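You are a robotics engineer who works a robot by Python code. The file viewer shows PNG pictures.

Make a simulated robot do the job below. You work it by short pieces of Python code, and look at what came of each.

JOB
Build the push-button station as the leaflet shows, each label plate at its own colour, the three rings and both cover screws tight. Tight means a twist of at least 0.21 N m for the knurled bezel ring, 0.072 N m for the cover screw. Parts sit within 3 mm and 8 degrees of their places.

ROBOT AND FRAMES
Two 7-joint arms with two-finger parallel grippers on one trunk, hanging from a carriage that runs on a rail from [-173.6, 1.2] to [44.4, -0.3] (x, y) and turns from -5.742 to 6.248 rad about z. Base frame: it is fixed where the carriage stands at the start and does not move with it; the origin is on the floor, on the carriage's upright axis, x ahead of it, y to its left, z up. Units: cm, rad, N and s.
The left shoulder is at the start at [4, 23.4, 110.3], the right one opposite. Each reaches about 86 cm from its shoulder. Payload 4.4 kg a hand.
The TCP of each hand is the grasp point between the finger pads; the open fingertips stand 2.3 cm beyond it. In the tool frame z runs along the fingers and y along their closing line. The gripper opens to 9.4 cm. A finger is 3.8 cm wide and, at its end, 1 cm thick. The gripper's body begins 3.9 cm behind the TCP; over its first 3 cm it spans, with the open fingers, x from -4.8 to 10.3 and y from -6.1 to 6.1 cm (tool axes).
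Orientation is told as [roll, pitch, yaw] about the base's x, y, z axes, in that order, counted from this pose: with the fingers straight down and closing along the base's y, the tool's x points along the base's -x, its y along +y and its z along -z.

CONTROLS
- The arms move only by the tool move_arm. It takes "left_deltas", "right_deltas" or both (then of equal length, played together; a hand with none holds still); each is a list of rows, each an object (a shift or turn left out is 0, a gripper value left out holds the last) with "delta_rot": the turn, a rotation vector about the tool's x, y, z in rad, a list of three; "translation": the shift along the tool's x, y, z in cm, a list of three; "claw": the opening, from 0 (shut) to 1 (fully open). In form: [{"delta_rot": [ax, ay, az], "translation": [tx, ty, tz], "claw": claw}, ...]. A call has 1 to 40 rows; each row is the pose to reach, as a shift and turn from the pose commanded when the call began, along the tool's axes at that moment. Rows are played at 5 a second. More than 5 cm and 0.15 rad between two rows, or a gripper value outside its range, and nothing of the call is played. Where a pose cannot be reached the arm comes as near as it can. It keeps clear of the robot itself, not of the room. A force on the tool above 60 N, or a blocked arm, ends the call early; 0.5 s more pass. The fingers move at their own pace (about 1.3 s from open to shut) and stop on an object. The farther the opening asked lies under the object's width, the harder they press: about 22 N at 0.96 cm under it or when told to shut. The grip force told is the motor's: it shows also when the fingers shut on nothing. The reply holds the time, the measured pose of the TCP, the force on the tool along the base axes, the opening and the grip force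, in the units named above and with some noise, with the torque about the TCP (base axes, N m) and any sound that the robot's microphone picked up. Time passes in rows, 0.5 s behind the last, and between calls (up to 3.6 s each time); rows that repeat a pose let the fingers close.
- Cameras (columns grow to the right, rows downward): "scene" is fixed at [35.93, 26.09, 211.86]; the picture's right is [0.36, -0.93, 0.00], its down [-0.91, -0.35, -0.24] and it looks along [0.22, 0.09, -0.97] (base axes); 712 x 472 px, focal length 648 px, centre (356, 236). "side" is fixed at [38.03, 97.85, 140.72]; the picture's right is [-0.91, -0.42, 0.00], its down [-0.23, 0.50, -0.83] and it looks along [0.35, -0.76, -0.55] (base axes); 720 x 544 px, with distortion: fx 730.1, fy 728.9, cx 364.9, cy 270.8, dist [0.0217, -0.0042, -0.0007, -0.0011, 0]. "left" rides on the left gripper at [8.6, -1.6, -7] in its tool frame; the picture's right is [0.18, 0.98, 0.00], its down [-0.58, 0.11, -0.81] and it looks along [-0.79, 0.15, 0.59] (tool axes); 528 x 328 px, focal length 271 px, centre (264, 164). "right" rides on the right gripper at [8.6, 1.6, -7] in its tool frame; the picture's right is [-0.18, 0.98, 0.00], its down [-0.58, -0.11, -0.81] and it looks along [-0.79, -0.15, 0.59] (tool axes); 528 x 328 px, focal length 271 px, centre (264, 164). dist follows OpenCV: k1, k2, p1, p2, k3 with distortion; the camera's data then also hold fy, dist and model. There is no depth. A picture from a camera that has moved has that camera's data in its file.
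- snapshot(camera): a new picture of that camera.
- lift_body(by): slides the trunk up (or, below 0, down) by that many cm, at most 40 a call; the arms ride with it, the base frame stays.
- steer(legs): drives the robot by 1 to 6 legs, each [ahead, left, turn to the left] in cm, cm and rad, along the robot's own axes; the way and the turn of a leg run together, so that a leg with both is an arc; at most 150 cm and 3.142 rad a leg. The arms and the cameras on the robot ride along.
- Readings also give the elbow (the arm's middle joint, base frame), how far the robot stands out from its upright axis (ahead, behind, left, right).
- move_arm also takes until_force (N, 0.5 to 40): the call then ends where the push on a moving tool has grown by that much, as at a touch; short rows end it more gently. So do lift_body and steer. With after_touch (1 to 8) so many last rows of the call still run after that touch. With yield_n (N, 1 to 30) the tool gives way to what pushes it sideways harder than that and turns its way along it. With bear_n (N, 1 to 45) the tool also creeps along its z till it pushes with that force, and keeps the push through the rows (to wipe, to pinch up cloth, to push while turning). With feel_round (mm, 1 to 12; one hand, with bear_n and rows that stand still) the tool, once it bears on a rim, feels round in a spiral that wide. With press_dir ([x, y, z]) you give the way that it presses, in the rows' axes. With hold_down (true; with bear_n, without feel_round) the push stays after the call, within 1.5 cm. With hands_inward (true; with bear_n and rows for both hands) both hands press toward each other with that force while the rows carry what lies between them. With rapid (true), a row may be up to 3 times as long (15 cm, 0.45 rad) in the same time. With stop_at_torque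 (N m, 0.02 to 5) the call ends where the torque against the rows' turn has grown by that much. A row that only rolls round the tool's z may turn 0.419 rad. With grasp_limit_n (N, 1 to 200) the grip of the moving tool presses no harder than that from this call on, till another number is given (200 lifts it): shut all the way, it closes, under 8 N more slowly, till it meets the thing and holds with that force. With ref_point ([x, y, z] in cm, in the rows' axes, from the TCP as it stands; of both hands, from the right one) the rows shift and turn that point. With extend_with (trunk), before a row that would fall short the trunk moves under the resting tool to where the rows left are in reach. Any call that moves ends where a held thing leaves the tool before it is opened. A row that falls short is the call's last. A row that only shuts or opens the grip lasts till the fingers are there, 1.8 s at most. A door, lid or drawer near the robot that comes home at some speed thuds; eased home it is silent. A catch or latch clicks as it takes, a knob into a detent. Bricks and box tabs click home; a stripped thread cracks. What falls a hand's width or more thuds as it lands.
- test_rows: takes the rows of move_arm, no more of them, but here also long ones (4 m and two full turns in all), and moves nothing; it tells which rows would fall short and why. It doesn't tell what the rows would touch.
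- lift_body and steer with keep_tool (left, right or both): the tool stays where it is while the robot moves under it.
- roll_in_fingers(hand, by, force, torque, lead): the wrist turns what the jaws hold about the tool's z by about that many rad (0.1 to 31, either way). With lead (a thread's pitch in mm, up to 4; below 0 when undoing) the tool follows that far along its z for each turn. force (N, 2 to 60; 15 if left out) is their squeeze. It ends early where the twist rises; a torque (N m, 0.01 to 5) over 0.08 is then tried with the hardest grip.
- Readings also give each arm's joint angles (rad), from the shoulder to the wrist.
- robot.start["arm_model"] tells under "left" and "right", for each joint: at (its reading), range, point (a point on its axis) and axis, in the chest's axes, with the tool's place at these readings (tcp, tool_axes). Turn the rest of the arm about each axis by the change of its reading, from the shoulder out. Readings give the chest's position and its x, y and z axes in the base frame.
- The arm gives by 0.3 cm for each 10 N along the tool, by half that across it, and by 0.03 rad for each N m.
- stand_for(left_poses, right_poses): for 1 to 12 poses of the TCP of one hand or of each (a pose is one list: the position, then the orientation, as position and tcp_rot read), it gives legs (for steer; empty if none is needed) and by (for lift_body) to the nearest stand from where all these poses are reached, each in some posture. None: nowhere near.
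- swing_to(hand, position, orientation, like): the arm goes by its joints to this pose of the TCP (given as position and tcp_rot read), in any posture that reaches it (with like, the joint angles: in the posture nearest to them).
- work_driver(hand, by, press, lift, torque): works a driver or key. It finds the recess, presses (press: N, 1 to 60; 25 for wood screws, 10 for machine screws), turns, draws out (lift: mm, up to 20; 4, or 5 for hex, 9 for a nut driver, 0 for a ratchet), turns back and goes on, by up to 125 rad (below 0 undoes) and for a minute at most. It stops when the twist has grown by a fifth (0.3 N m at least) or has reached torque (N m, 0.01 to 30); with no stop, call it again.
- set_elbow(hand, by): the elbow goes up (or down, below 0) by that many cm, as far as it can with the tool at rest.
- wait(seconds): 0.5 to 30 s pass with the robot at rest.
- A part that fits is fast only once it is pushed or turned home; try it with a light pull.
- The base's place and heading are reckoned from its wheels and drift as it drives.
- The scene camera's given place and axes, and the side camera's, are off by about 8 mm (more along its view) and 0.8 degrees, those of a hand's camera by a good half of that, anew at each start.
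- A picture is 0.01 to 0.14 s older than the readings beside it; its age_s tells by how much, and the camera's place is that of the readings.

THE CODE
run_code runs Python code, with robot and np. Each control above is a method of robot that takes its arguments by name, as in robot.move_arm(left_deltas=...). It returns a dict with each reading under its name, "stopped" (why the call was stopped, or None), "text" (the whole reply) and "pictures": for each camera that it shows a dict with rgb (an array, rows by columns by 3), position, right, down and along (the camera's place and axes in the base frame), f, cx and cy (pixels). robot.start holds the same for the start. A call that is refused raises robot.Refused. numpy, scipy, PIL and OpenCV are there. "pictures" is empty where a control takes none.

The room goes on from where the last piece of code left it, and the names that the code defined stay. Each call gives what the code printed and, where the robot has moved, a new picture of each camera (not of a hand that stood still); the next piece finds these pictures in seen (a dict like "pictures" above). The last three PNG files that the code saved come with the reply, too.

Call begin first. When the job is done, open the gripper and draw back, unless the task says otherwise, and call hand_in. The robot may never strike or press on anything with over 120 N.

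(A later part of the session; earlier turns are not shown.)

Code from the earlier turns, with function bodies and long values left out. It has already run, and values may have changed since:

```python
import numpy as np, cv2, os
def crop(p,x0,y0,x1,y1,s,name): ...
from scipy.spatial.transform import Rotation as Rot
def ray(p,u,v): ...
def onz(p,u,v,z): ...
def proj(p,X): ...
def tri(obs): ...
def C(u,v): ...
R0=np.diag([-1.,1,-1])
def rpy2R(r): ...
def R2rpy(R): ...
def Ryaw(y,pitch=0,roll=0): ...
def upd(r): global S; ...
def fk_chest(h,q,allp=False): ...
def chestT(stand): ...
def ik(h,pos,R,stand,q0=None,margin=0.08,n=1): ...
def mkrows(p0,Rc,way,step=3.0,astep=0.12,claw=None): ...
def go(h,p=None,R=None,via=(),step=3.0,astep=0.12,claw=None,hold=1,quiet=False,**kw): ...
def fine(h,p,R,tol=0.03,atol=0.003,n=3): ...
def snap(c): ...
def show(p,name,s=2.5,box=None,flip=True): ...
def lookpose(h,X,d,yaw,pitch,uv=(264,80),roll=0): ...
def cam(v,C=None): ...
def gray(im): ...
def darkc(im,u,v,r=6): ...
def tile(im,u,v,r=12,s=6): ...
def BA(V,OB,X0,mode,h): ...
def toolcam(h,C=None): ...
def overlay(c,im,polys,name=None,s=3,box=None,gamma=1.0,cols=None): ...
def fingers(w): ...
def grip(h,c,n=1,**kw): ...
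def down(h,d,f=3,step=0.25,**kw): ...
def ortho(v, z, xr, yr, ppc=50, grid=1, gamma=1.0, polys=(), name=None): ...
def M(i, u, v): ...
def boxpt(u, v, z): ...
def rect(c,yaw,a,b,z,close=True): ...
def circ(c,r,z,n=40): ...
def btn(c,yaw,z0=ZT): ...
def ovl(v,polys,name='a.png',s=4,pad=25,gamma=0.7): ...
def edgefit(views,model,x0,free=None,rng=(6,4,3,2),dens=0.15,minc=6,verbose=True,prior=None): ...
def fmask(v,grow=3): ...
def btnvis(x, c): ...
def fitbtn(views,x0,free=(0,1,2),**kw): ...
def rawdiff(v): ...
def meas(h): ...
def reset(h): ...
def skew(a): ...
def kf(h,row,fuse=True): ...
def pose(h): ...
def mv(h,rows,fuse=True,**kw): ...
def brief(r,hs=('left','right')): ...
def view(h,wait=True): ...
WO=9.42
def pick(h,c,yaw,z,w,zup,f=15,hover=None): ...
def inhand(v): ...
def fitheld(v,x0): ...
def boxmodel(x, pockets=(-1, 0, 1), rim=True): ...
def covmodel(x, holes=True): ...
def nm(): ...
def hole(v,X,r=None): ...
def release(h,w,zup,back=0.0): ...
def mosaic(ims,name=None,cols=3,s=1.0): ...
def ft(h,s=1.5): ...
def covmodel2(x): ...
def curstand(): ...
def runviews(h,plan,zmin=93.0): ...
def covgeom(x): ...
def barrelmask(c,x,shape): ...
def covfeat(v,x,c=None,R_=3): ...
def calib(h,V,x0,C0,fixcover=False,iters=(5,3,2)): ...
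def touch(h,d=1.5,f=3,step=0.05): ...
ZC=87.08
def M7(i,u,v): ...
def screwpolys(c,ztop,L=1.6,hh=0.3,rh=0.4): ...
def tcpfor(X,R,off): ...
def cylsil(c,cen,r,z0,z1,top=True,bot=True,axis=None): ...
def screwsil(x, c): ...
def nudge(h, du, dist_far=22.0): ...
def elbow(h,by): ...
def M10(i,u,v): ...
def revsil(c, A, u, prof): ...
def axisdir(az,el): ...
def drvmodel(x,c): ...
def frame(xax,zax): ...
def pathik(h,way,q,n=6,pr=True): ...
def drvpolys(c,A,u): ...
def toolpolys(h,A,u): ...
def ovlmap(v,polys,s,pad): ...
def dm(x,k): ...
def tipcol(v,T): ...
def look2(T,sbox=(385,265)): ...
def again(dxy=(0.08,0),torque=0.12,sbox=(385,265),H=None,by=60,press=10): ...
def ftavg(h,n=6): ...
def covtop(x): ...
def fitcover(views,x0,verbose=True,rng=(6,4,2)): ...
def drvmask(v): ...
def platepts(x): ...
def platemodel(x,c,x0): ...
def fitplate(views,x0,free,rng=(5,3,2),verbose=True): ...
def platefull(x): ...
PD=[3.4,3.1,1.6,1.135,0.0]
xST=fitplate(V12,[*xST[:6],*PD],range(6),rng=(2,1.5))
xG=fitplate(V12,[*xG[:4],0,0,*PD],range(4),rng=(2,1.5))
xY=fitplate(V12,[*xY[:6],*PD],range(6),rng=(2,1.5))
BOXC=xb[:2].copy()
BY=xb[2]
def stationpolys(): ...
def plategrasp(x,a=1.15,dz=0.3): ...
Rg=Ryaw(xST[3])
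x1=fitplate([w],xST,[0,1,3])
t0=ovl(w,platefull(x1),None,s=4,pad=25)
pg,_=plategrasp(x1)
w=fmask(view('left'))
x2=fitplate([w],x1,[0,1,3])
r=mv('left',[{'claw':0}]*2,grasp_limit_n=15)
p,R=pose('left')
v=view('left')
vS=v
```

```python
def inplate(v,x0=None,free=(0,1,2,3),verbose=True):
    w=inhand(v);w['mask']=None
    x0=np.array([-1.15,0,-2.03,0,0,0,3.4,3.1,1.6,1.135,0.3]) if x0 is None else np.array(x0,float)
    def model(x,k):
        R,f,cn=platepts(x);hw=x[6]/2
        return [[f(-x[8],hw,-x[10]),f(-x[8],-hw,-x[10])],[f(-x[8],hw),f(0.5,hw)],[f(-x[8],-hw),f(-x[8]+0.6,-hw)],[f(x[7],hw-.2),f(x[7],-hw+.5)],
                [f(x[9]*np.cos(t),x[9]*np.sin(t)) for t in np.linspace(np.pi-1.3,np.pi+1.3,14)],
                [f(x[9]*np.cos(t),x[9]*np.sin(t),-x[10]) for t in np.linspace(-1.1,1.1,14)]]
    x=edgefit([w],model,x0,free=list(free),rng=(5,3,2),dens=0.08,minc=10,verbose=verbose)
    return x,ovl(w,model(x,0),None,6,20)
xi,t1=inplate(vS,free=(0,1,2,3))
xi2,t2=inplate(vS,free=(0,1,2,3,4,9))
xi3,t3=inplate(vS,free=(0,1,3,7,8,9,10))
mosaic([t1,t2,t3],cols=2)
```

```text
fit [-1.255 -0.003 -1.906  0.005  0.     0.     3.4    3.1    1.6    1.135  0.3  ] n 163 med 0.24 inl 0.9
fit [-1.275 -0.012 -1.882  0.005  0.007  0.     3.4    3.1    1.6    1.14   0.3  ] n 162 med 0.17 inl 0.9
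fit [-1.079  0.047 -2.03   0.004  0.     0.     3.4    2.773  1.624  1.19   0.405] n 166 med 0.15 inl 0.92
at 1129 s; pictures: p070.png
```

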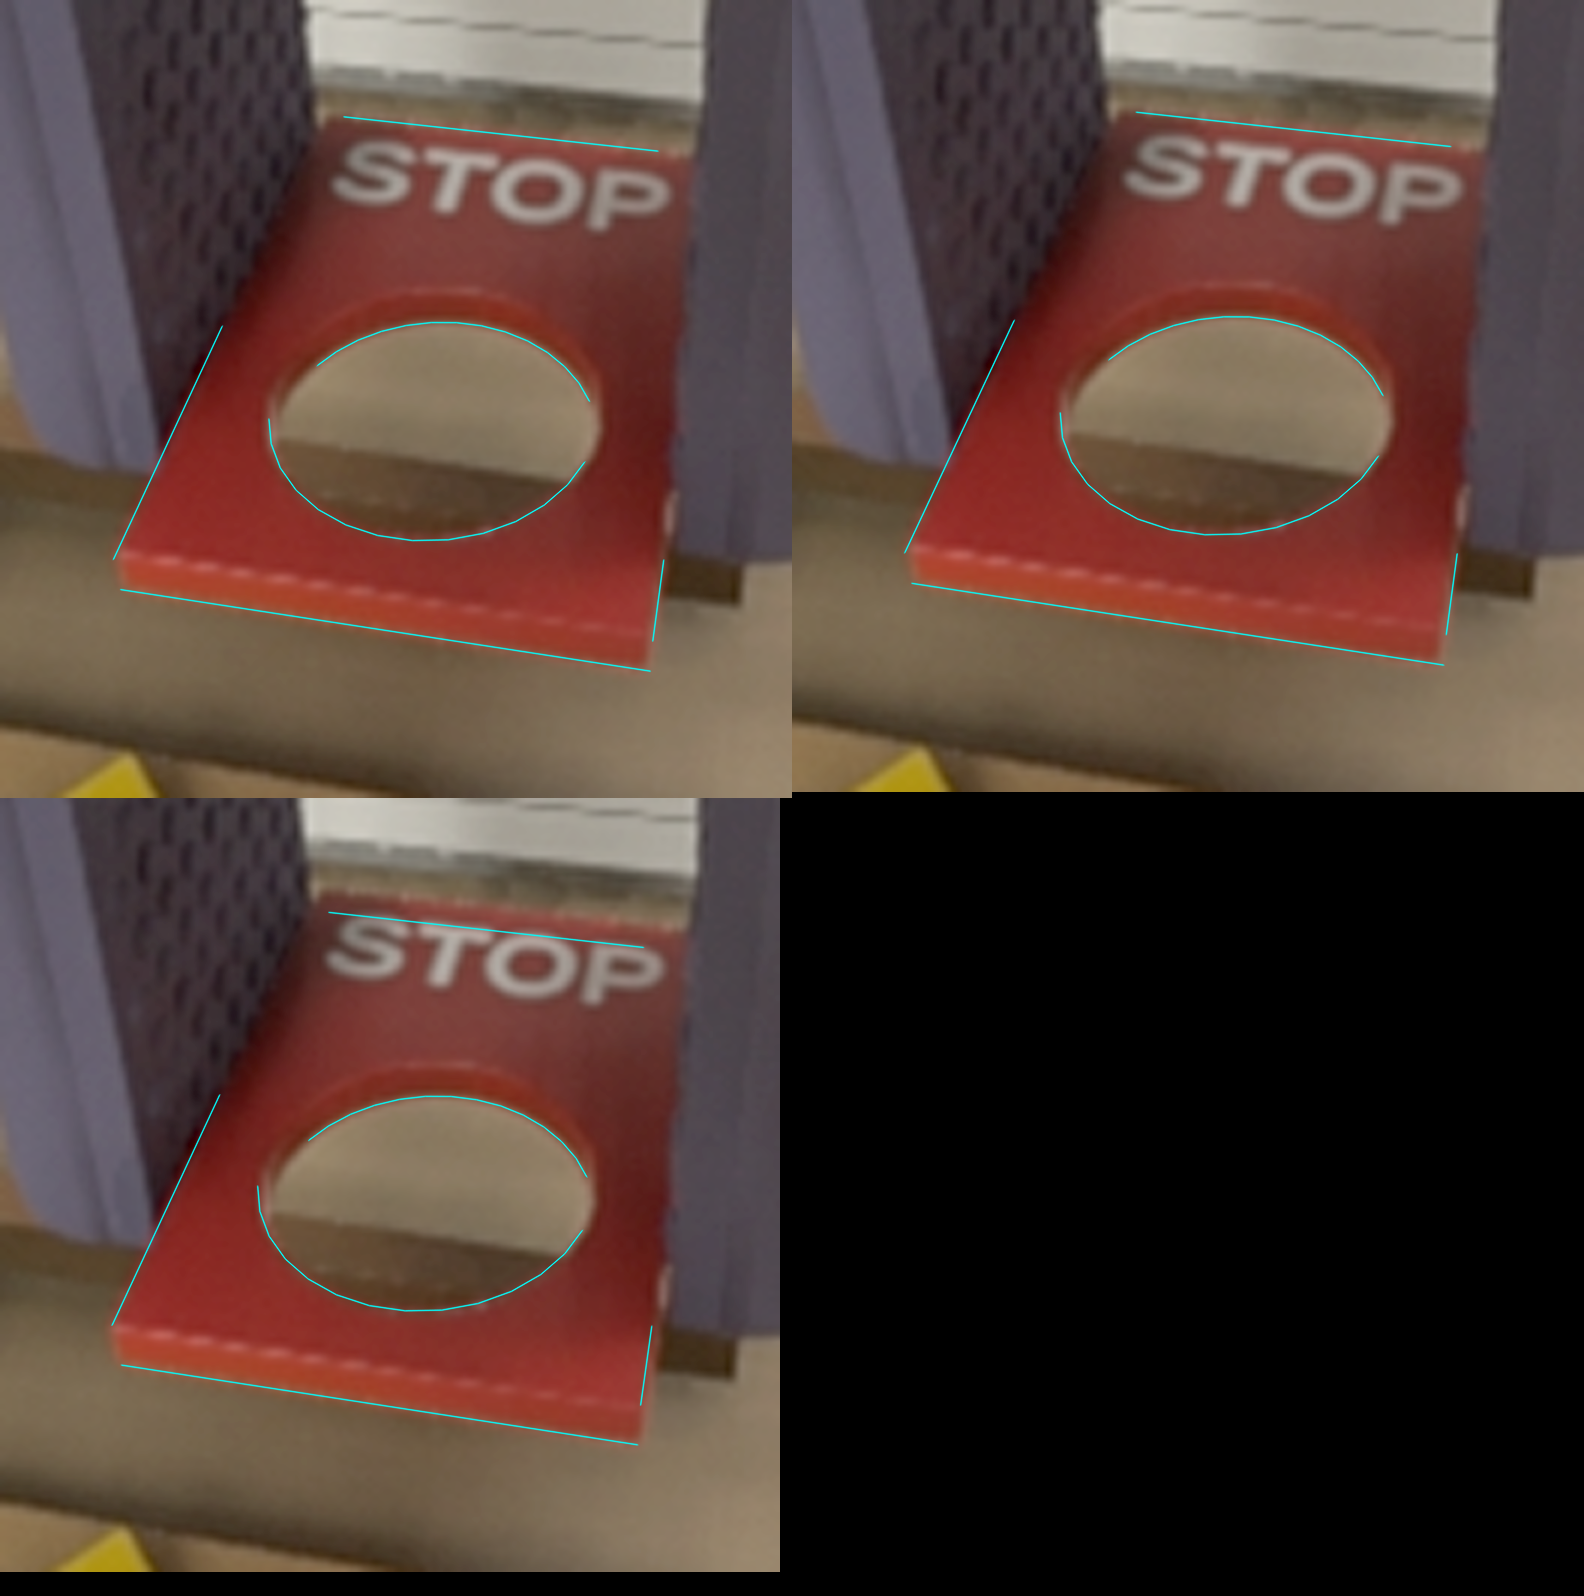

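```python
h='left';R=Ryaw(BY)
off=np.array([1.15,0,2.0])   # hole centre on the top face, tool axes
def over(k,z,off,du=0,dv=0): return tcpfor(boxpt(du,5.6*k+dv,z),Ryaw(BY),off)
p,Rc=pose(h)
T=over(-1,ZC+2.3+0.3+1.0,off);print(T)
go(h,[T[0],T[1],95],R,via=[([p[0]-1,p[1]-1,95],Rc)],step=2.0)
go(h,T,R,step=1.0)
v=fmask(view(h))
mosaic([ovl(v,stationpolys()[:4]+[covtop([*BOXC[:2],BY,ZC]) if False else stationpolys()[0]],None,5,40)],cols=1)
```

```text
[65.855 31.466 92.68 ]
t=1132.9 stopped=no
 left: p=[65.88, 31.43, 94.96] est=[65.86 31.45 94.98] rot=[-0.001, 0.0, -0.066] F=[-0.5, -0.1, -0.4] mean=None T=[-0.02, 0.04, 0.0] w=3.34 g=12.6
t=1134.0 stopped=no
 left: p=[65.85, 31.43, 92.78] est=[65.85 31.46 92.71] rot=[0.001, 0.0, -0.066] F=[0.8, -0.2, -0.1] mean=None T=[-0.03, 0.0, -0.01] w=3.34 g=12.7
at 1135 s; pictures: scene, left, side, p071.png
```

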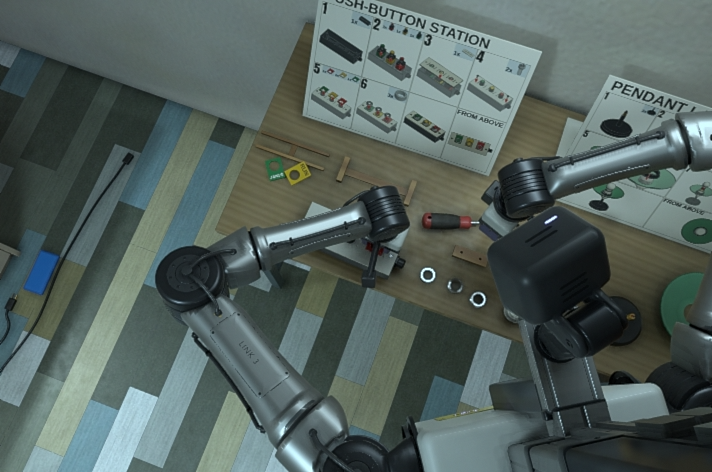

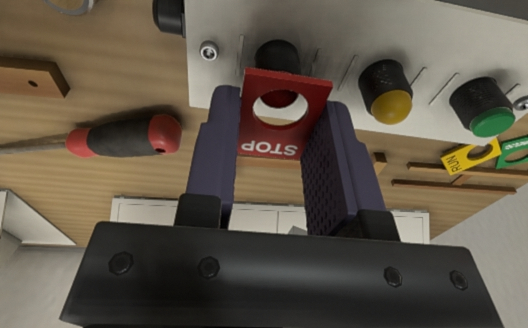

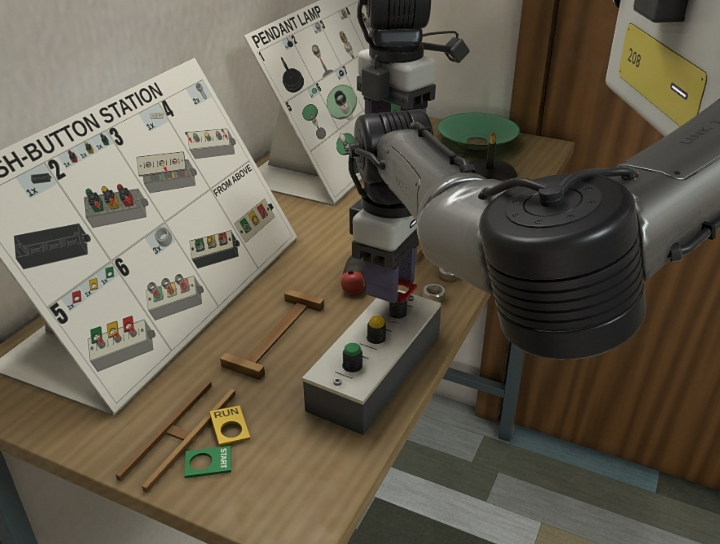

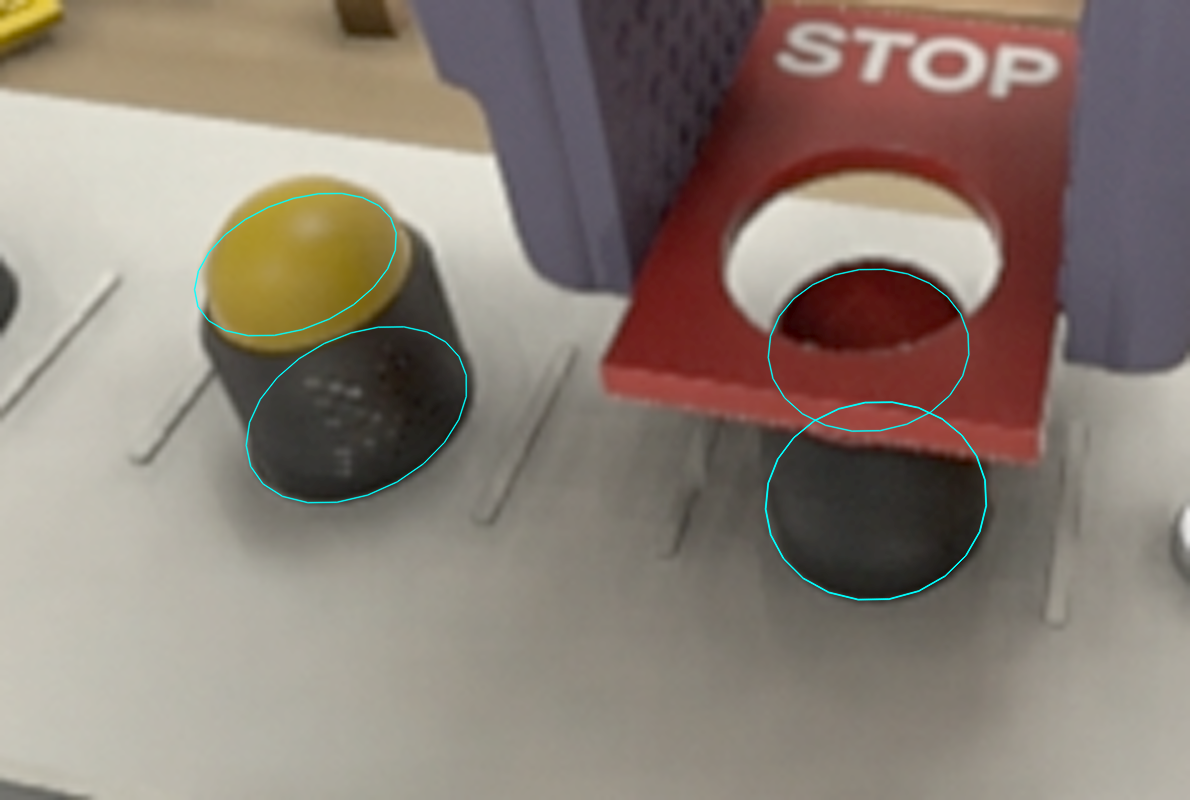

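```python
def fitbarrels(v,ks=(-1,0,1),x0=None,free=(0,1,2),verbose=True,zb=None,mask=None):
    c=cam(v);w=dict(v);w['mask']=mask
    zb=ZC if zb is None else zb
    x0=np.array([BOXC[0],BOXC[1],BY,1.1]) if x0 is None else np.array(x0)
    def model(x,k):
        out=[]
        for kk in ks:
            cc=[x[0]-np.sin(x[2])*5.6*kk,x[1]+np.cos(x[2])*5.6*kk]
            out+=cylsil(c,cc,x[3],zb,zb+0.5,top=False)
        return out
    x=edgefit([w],model,x0,free=list(free),rng=(4,2.5),dens=0.1,minc=12,verbose=verbose)
    return x,model
xb,mb=fitbarrels(v,free=(0,1,2,3))
t=ovl(v,mb(xb,0)+[circ(boxpt(0,5.6*k,0),r_,ZC+z,24) for k in (0,1) for r_,z in((1.1,1.7),(0.9,2.3))],None,5,20)
mosaic([t],cols=1)
print(BOXC,BY)
```

```text
fit [65.094 37.082 -0.069  1.129] n 122 med 0.15 inl 0.89
[65.074 37.129] -0.06553228181720823
at 1135 s; pictures: p072.png
```

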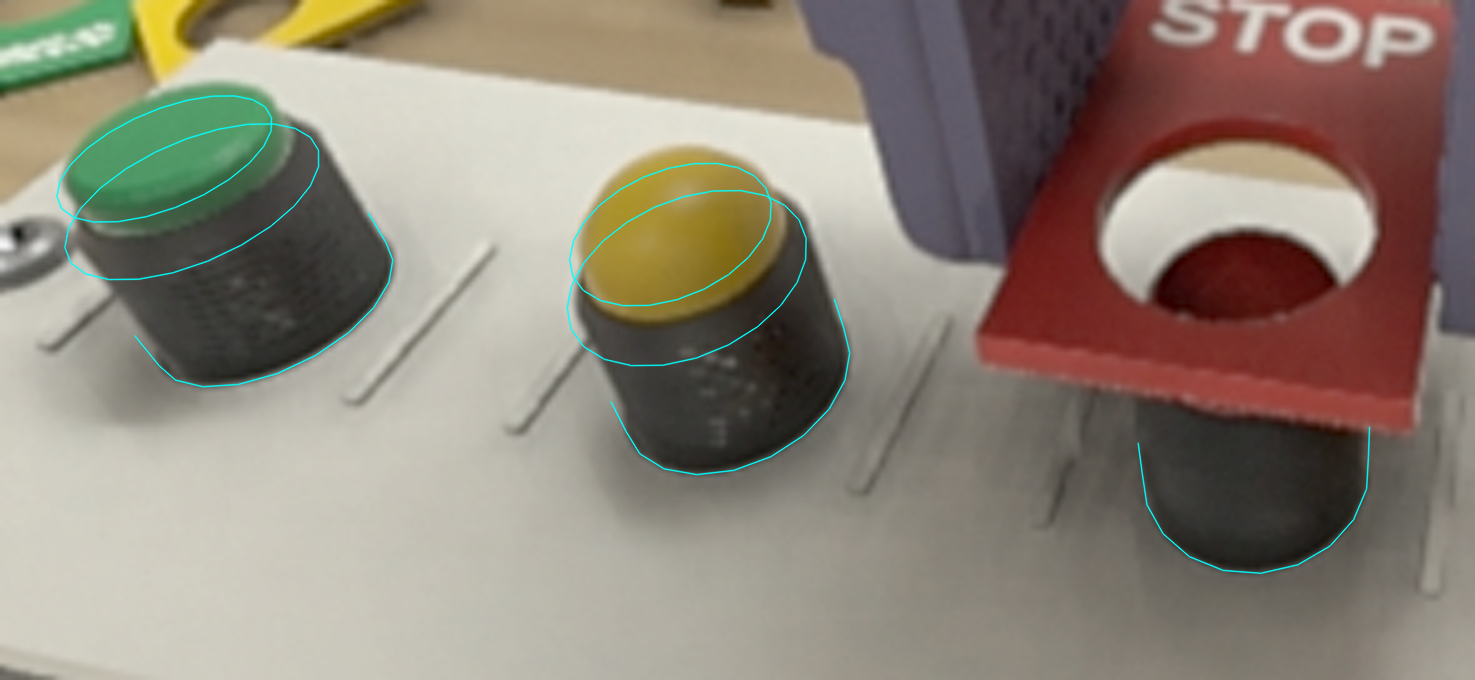

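```python
T=over(-1,ZC+2.0+0.2+0.3,off,0.0,-0.04);print(T)
go(h,T,R,step=0.3,until_force=2)
v=fmask(view(h))
xb,mb=fitbarrels(v,ks=(-1,),x0=[65.094,37.082,-0.069,1.129],free=(0,1))
cc=np.array([xb[0]+np.sin(xb[2])*5.6,xb[1]-np.cos(xb[2])*5.6]);p,Rc=pose(h);print('barrel',cc,'hole',p+Rc@off)
t=ovl(v,mb(xb,0)+[circ(cc,1.1,ZC+2.0,24)],None,8,25)
t2=ovl(v,[[[*cc,ZC]],[[*cc,ZC+2.4]]],None,8,45)
mosaic([t,t2],cols=2)
```

```text
[65.852 31.426 91.58 ]
t=1135.7 stopped=no
 left: p=[65.82, 31.59, 91.46] est=[65.84 31.46 91.55] rot=[0.001, 0.0, -0.066] F=[-0.7, -0.3, 1.0] mean=None T=[0.0, -0.02, -0.01] w=3.34 g=13.1
fit [65.046 37.098 -0.069  1.129] n 27 med 0.12 inl 1.0
barrel [64.66  31.511] hole [64.695 31.54  89.548]
at 1136 s; pictures: scene, left, side, p073.png
```

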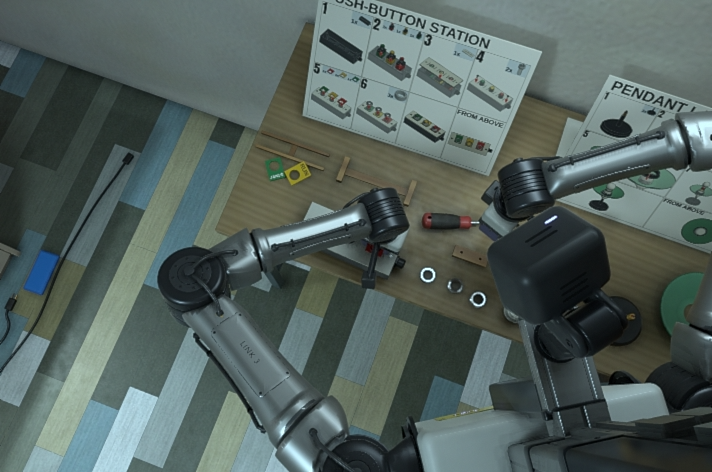

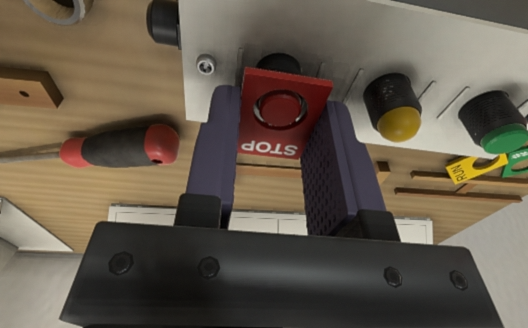

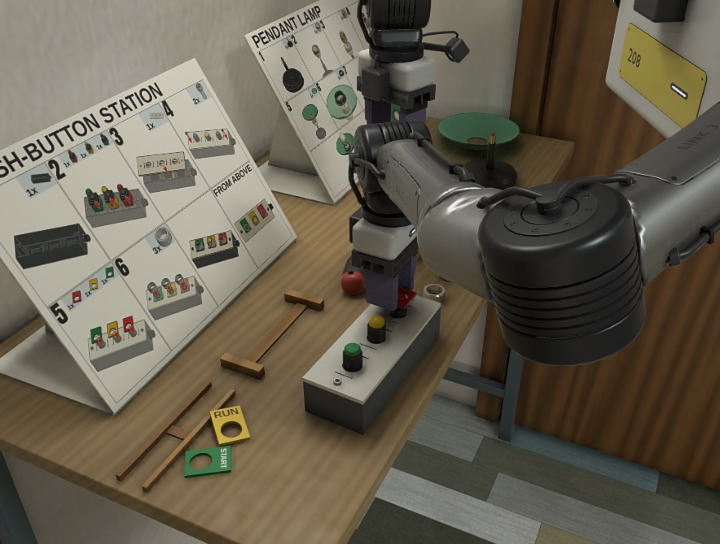

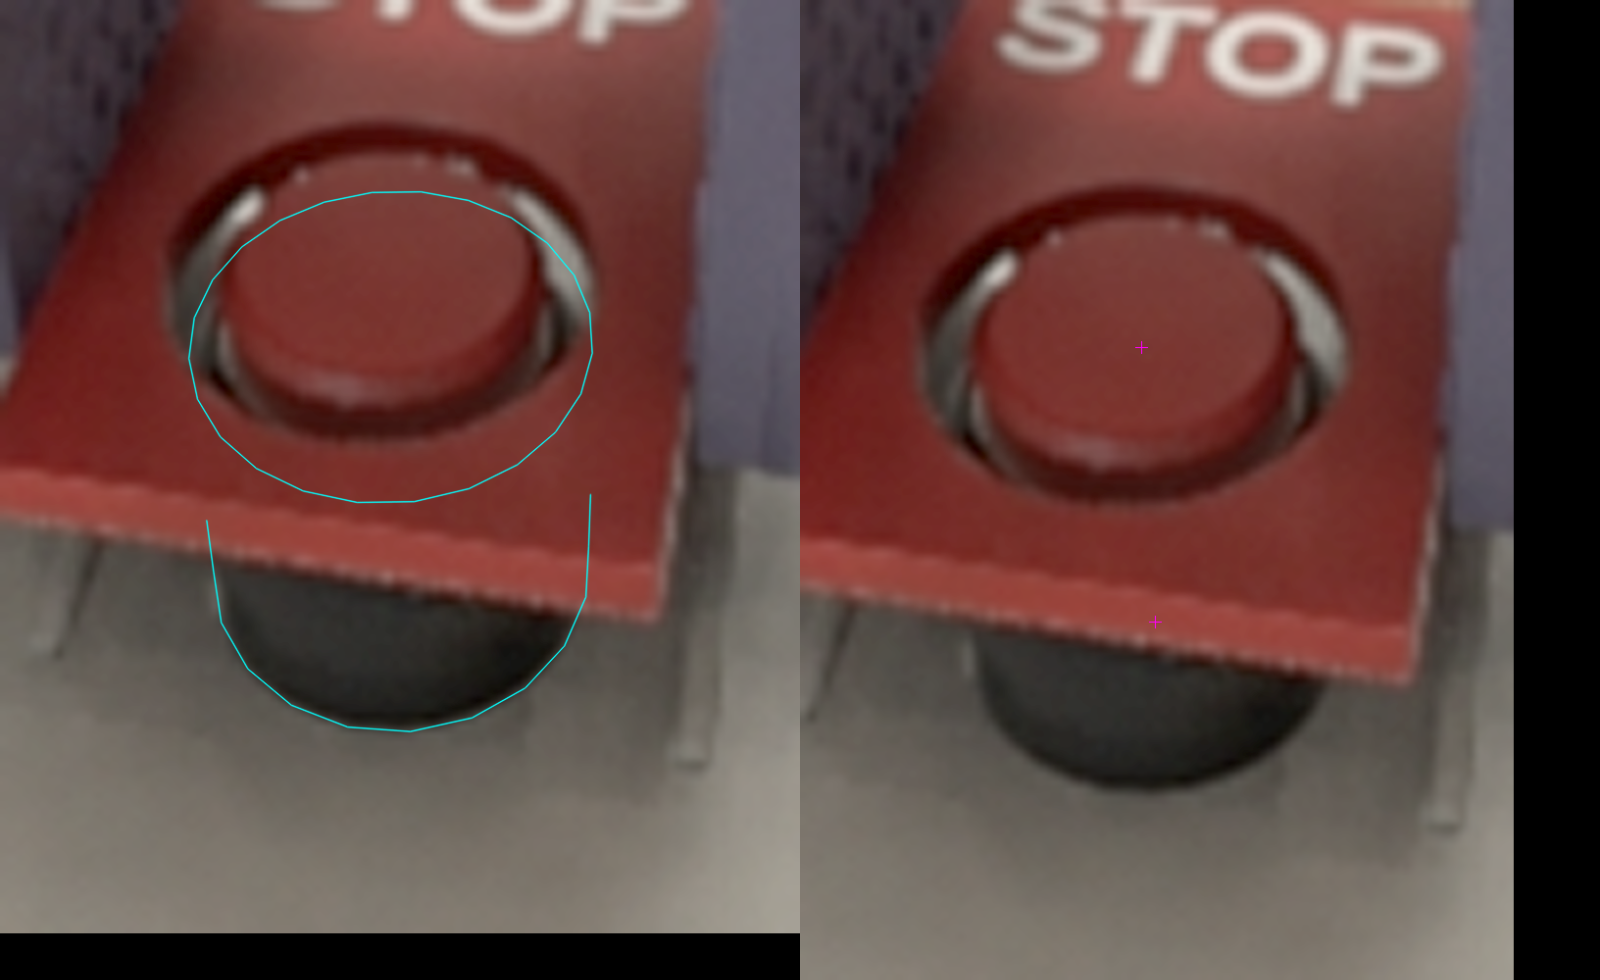

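```python
r=down(h,2.4,f=2.0,step=0.15)
v=fmask(view(h));print(ftavg(h,2))
t2=ovl(v,[[[*cc,ZC]],[[*cc,ZC+2.4]]],None,7,60)
mosaic([t2],cols=1)
```

```text
t=1139.7 stopped=stopped in row 15 (left hand): the force on the tool changed by as muc
 left: p=[65.86, 31.48, 89.53] est=[65.84 31.46 89.53] rot=[0.001, 0.0, -0.066] F=[-0.6, -0.3, -0.1] mean=None T=[-0.02, 0.01, 0.01] w=3.34 g=13.1
  * stopped in row 15 (left hand): the force on the tool changed by as much as was asked; the commanded pose now lies on the row's line, as far along as the tool got
(array([0.075, 0.325, 0.35 ]), array([ 0.   , -0.015,  0.01 ]))
at 1141 s; pictures: scene, left, side, p074.png
```

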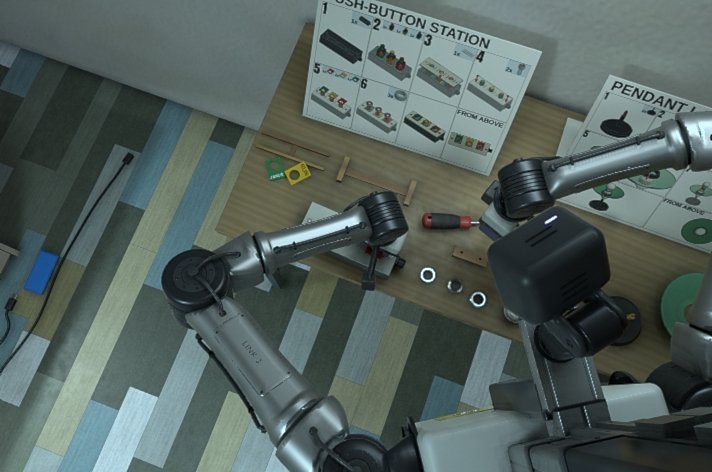

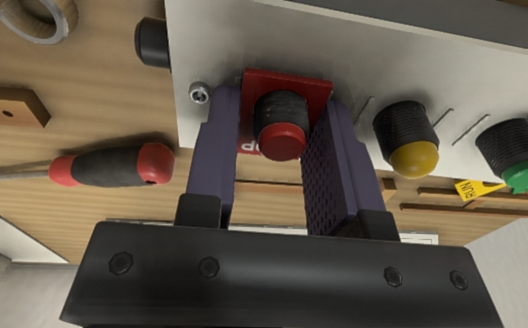

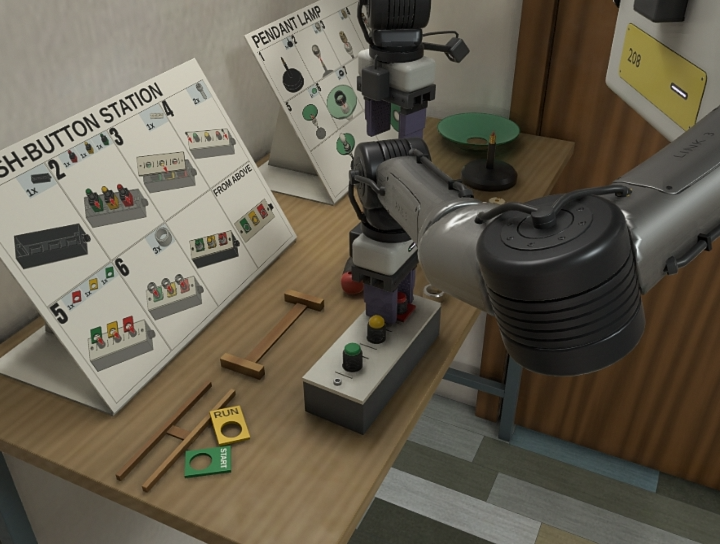

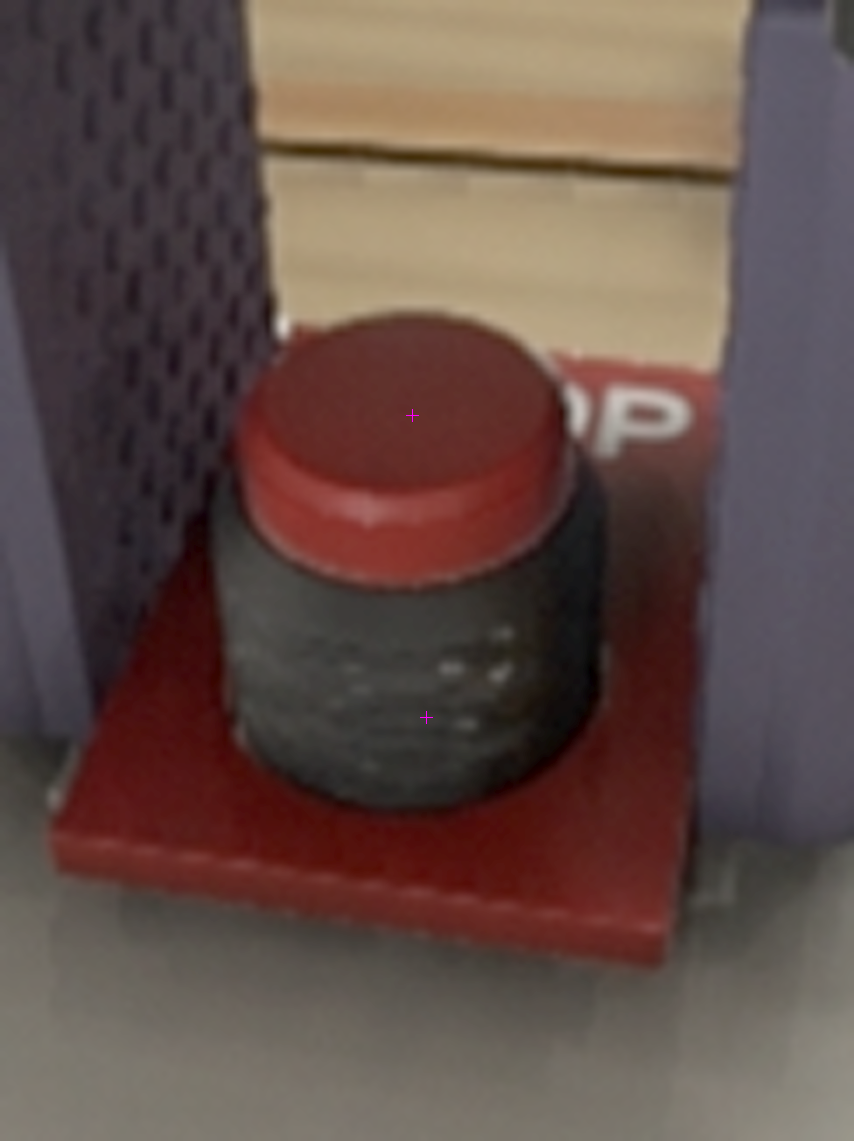

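```python
release(h,4.1,93.5)
v=fmask(view(h))
def platemod(k,z=None): return np.array([*boxpt(0,5.6*k,ZC+0.3),BY,0,0,*PD[:4],0.3])
t2=ovl(v,platefull(platemod(-1))[:1],None,7,30)
t3=ovl(v,[[boxpt(3,-3,ZC)],[boxpt(-2,-8,ZC)],[boxpt(3,-8,ZC)],[boxpt(-2,-3,ZC)]],None,7,10)
mosaic([t2,t3],cols=2)
```

```text
t=1142.2 stopped=no
 left: p=[65.85, 31.48, 89.54] est=[65.84 31.46 89.53] rot=[0.001, 0.0, -0.066] F=[-0.3, 0.6, -1.5] mean=[-0.13, 0.4, -0.16] T=[-0.01, 0.02, 0.0] w=4.06 g=0.1
at 1144 s; pictures: scene, left, side, p075.png
```

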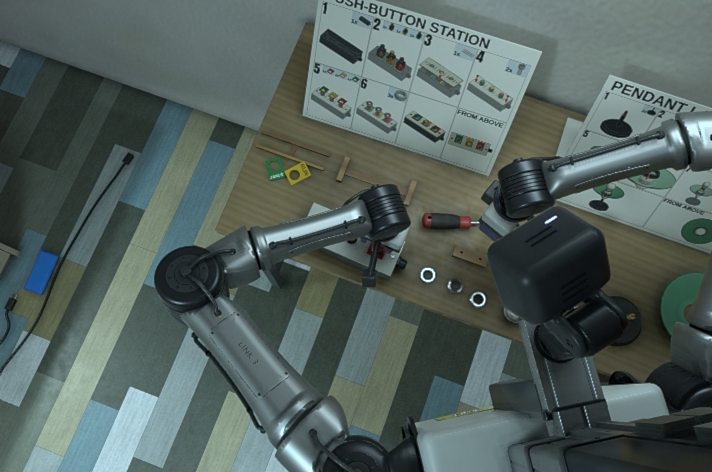

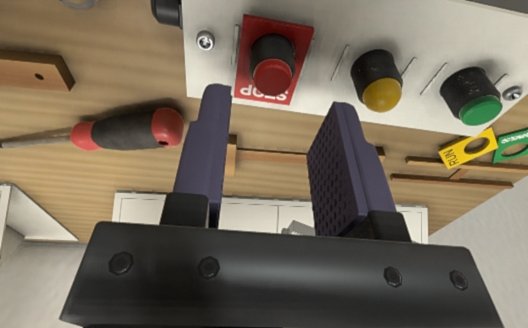

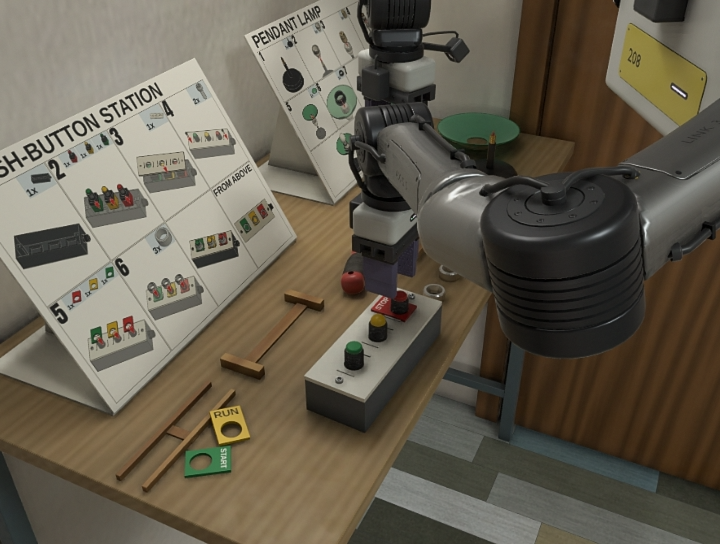

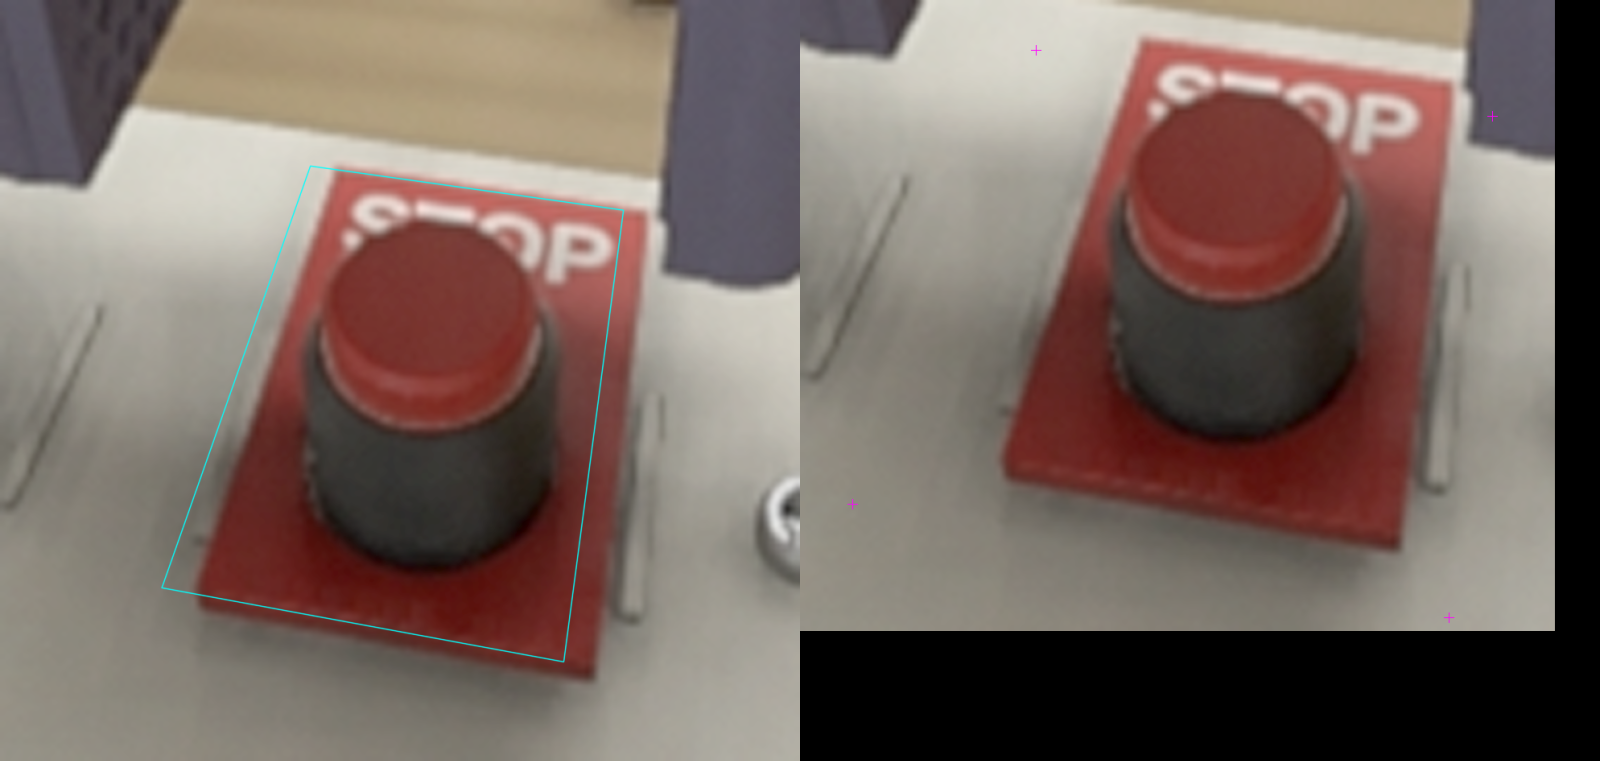

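```python
xb,mb=fitbarrels(v,ks=(0,1),x0=[65.07,36.85,-0.069,1.129],free=(0,1))
xc,mc=fitcover([fmask(dict(v))],[65.07,36.85,-0.069]);
t=ovl(v,mb(xb,0)+mc(xc,0),None,3,5)
BOXC=xc[:2].copy();BY=xc[2]
pg,Rg=plategrasp(xY,a=0.75,dz=0.22);print(pg,R2rpy(Rg))
hov=pg-Rg[:,2]*3.5
p,Rc=pose(h)
go(h,hov,Rg,via=[([p[0]+1,p[1]+2,95],Rc),([hov[0],hov[1],94],Rg)],claw=4.2/WO,step=2.5)
v1=fmask(view(h))
x1=fitplate([v1],xY,(0,1,3))
t1=ovl(v1,platefull(x1)+platefull(xG),None,5,20)
mosaic([t,t1],cols=1)
```

```text
fit [65.077 36.805 -0.069  1.129] n 82 med 0.15 inl 0.93
fit [65.092 36.827 -0.07 ] n 97 med 0.13 inl 1.0
[75.225 52.726 84.788] [ 0.097 -0.112 -0.749]
t=1147.0 stopped=no
 left: p=[74.64, 52.8, 88.3] est=[74.68 52.77 88.28] rot=[0.097, -0.114, -0.751] F=[-0.2, 0.2, -0.6] mean=None T=[0.0, -0.01, 0.04] w=4.17 g=0.0
fit [75.032 53.261 82.647 -0.75  -0.112  0.097  3.4    3.1    1.6    1.135  0.   ] n 159 med 0.11 inl 1.0
at 1148 s; pictures: scene, left, side, p076.png
```

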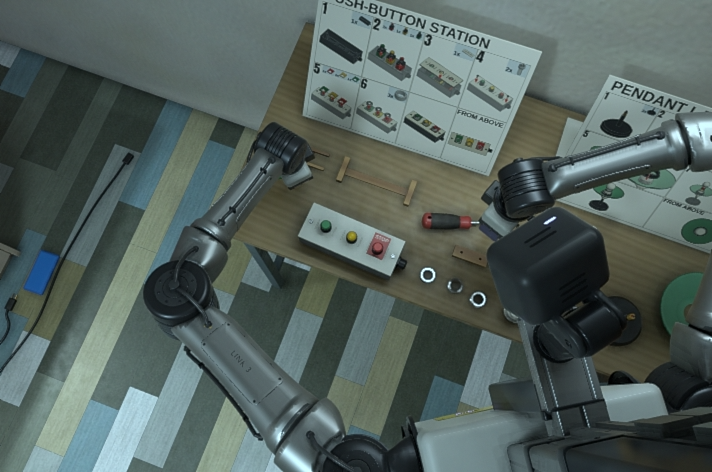

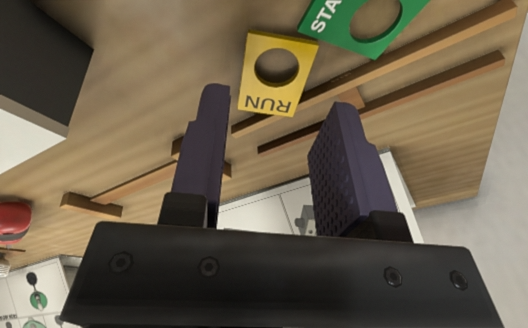

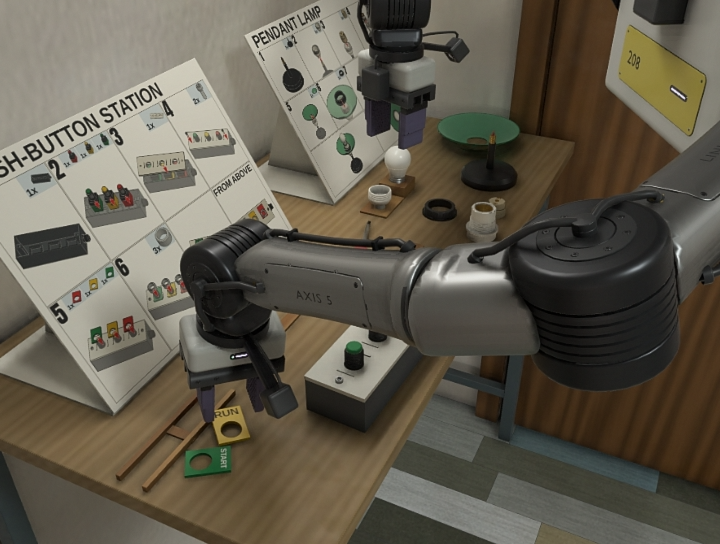

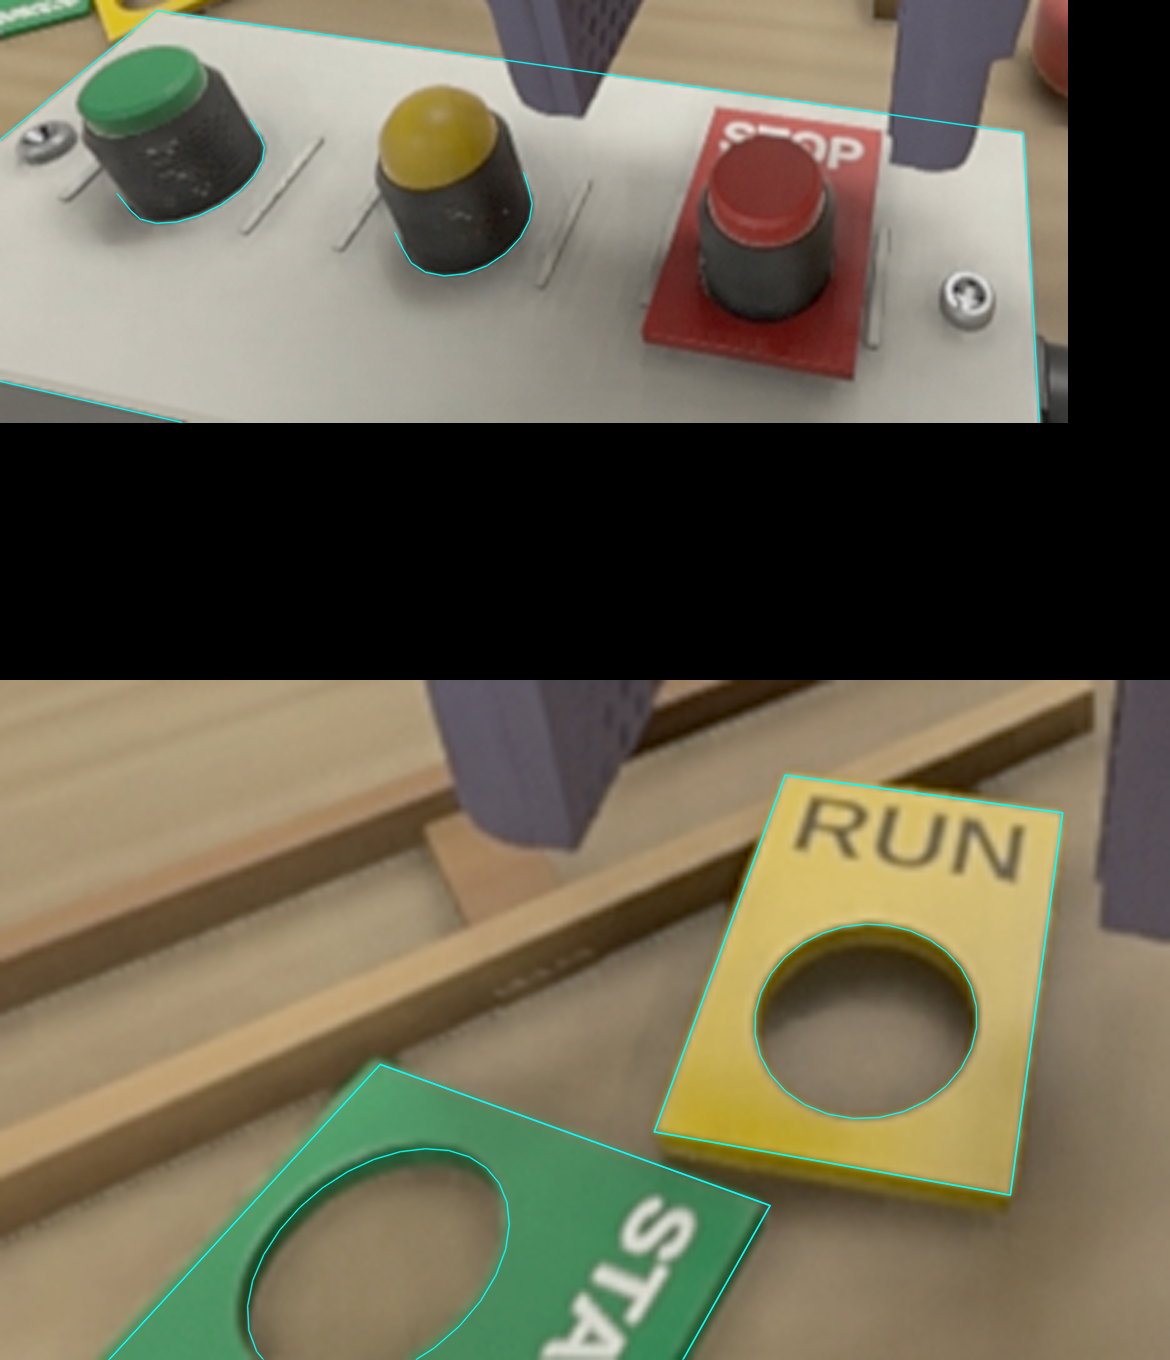

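```python
pg,Rg=plategrasp(x1,a=0.75,dz=0.3)
go(h,pg-Rg[:,2]*0.9,Rg,claw=3.9/WO,step=0.7)
v2=fmask(view(h))
x2y=fitplate([v2],x1,(0,1,3))
x2z=fitplate([v1,v2],x1,(0,1,2,3,4,5))
t1=ovl(v2,platefull(x2y),None,6,30)
mosaic([t1],cols=1)
p,Rc=pose(h);print('hole in tool',Rc.T@(x2y[:3]-p))
```

```text
t=1148.9 stopped=no
 left: p=[75.11, 52.64, 85.57] est=[75.14 52.73 85.59] rot=[0.097, -0.114, -0.751] F=[-1.2, 0.6, 0.0] mean=None T=[0.03, 0.01, -0.02] w=3.83 g=0.1
fit [75.037 53.19  82.647 -0.751 -0.112  0.097  3.4    3.1    1.6    1.135  0.   ] n 137 med 0.28 inl 0.94
fit [74.916 53.266 82.776 -0.746 -0.105  0.096  3.4    3.1    1.6    1.135  0.   ] n 298 med 0.34 inl 0.78
hole in tool [ 0.714 -0.011  2.891]
at 1149 s; pictures: scene, left, side, p077.png
```

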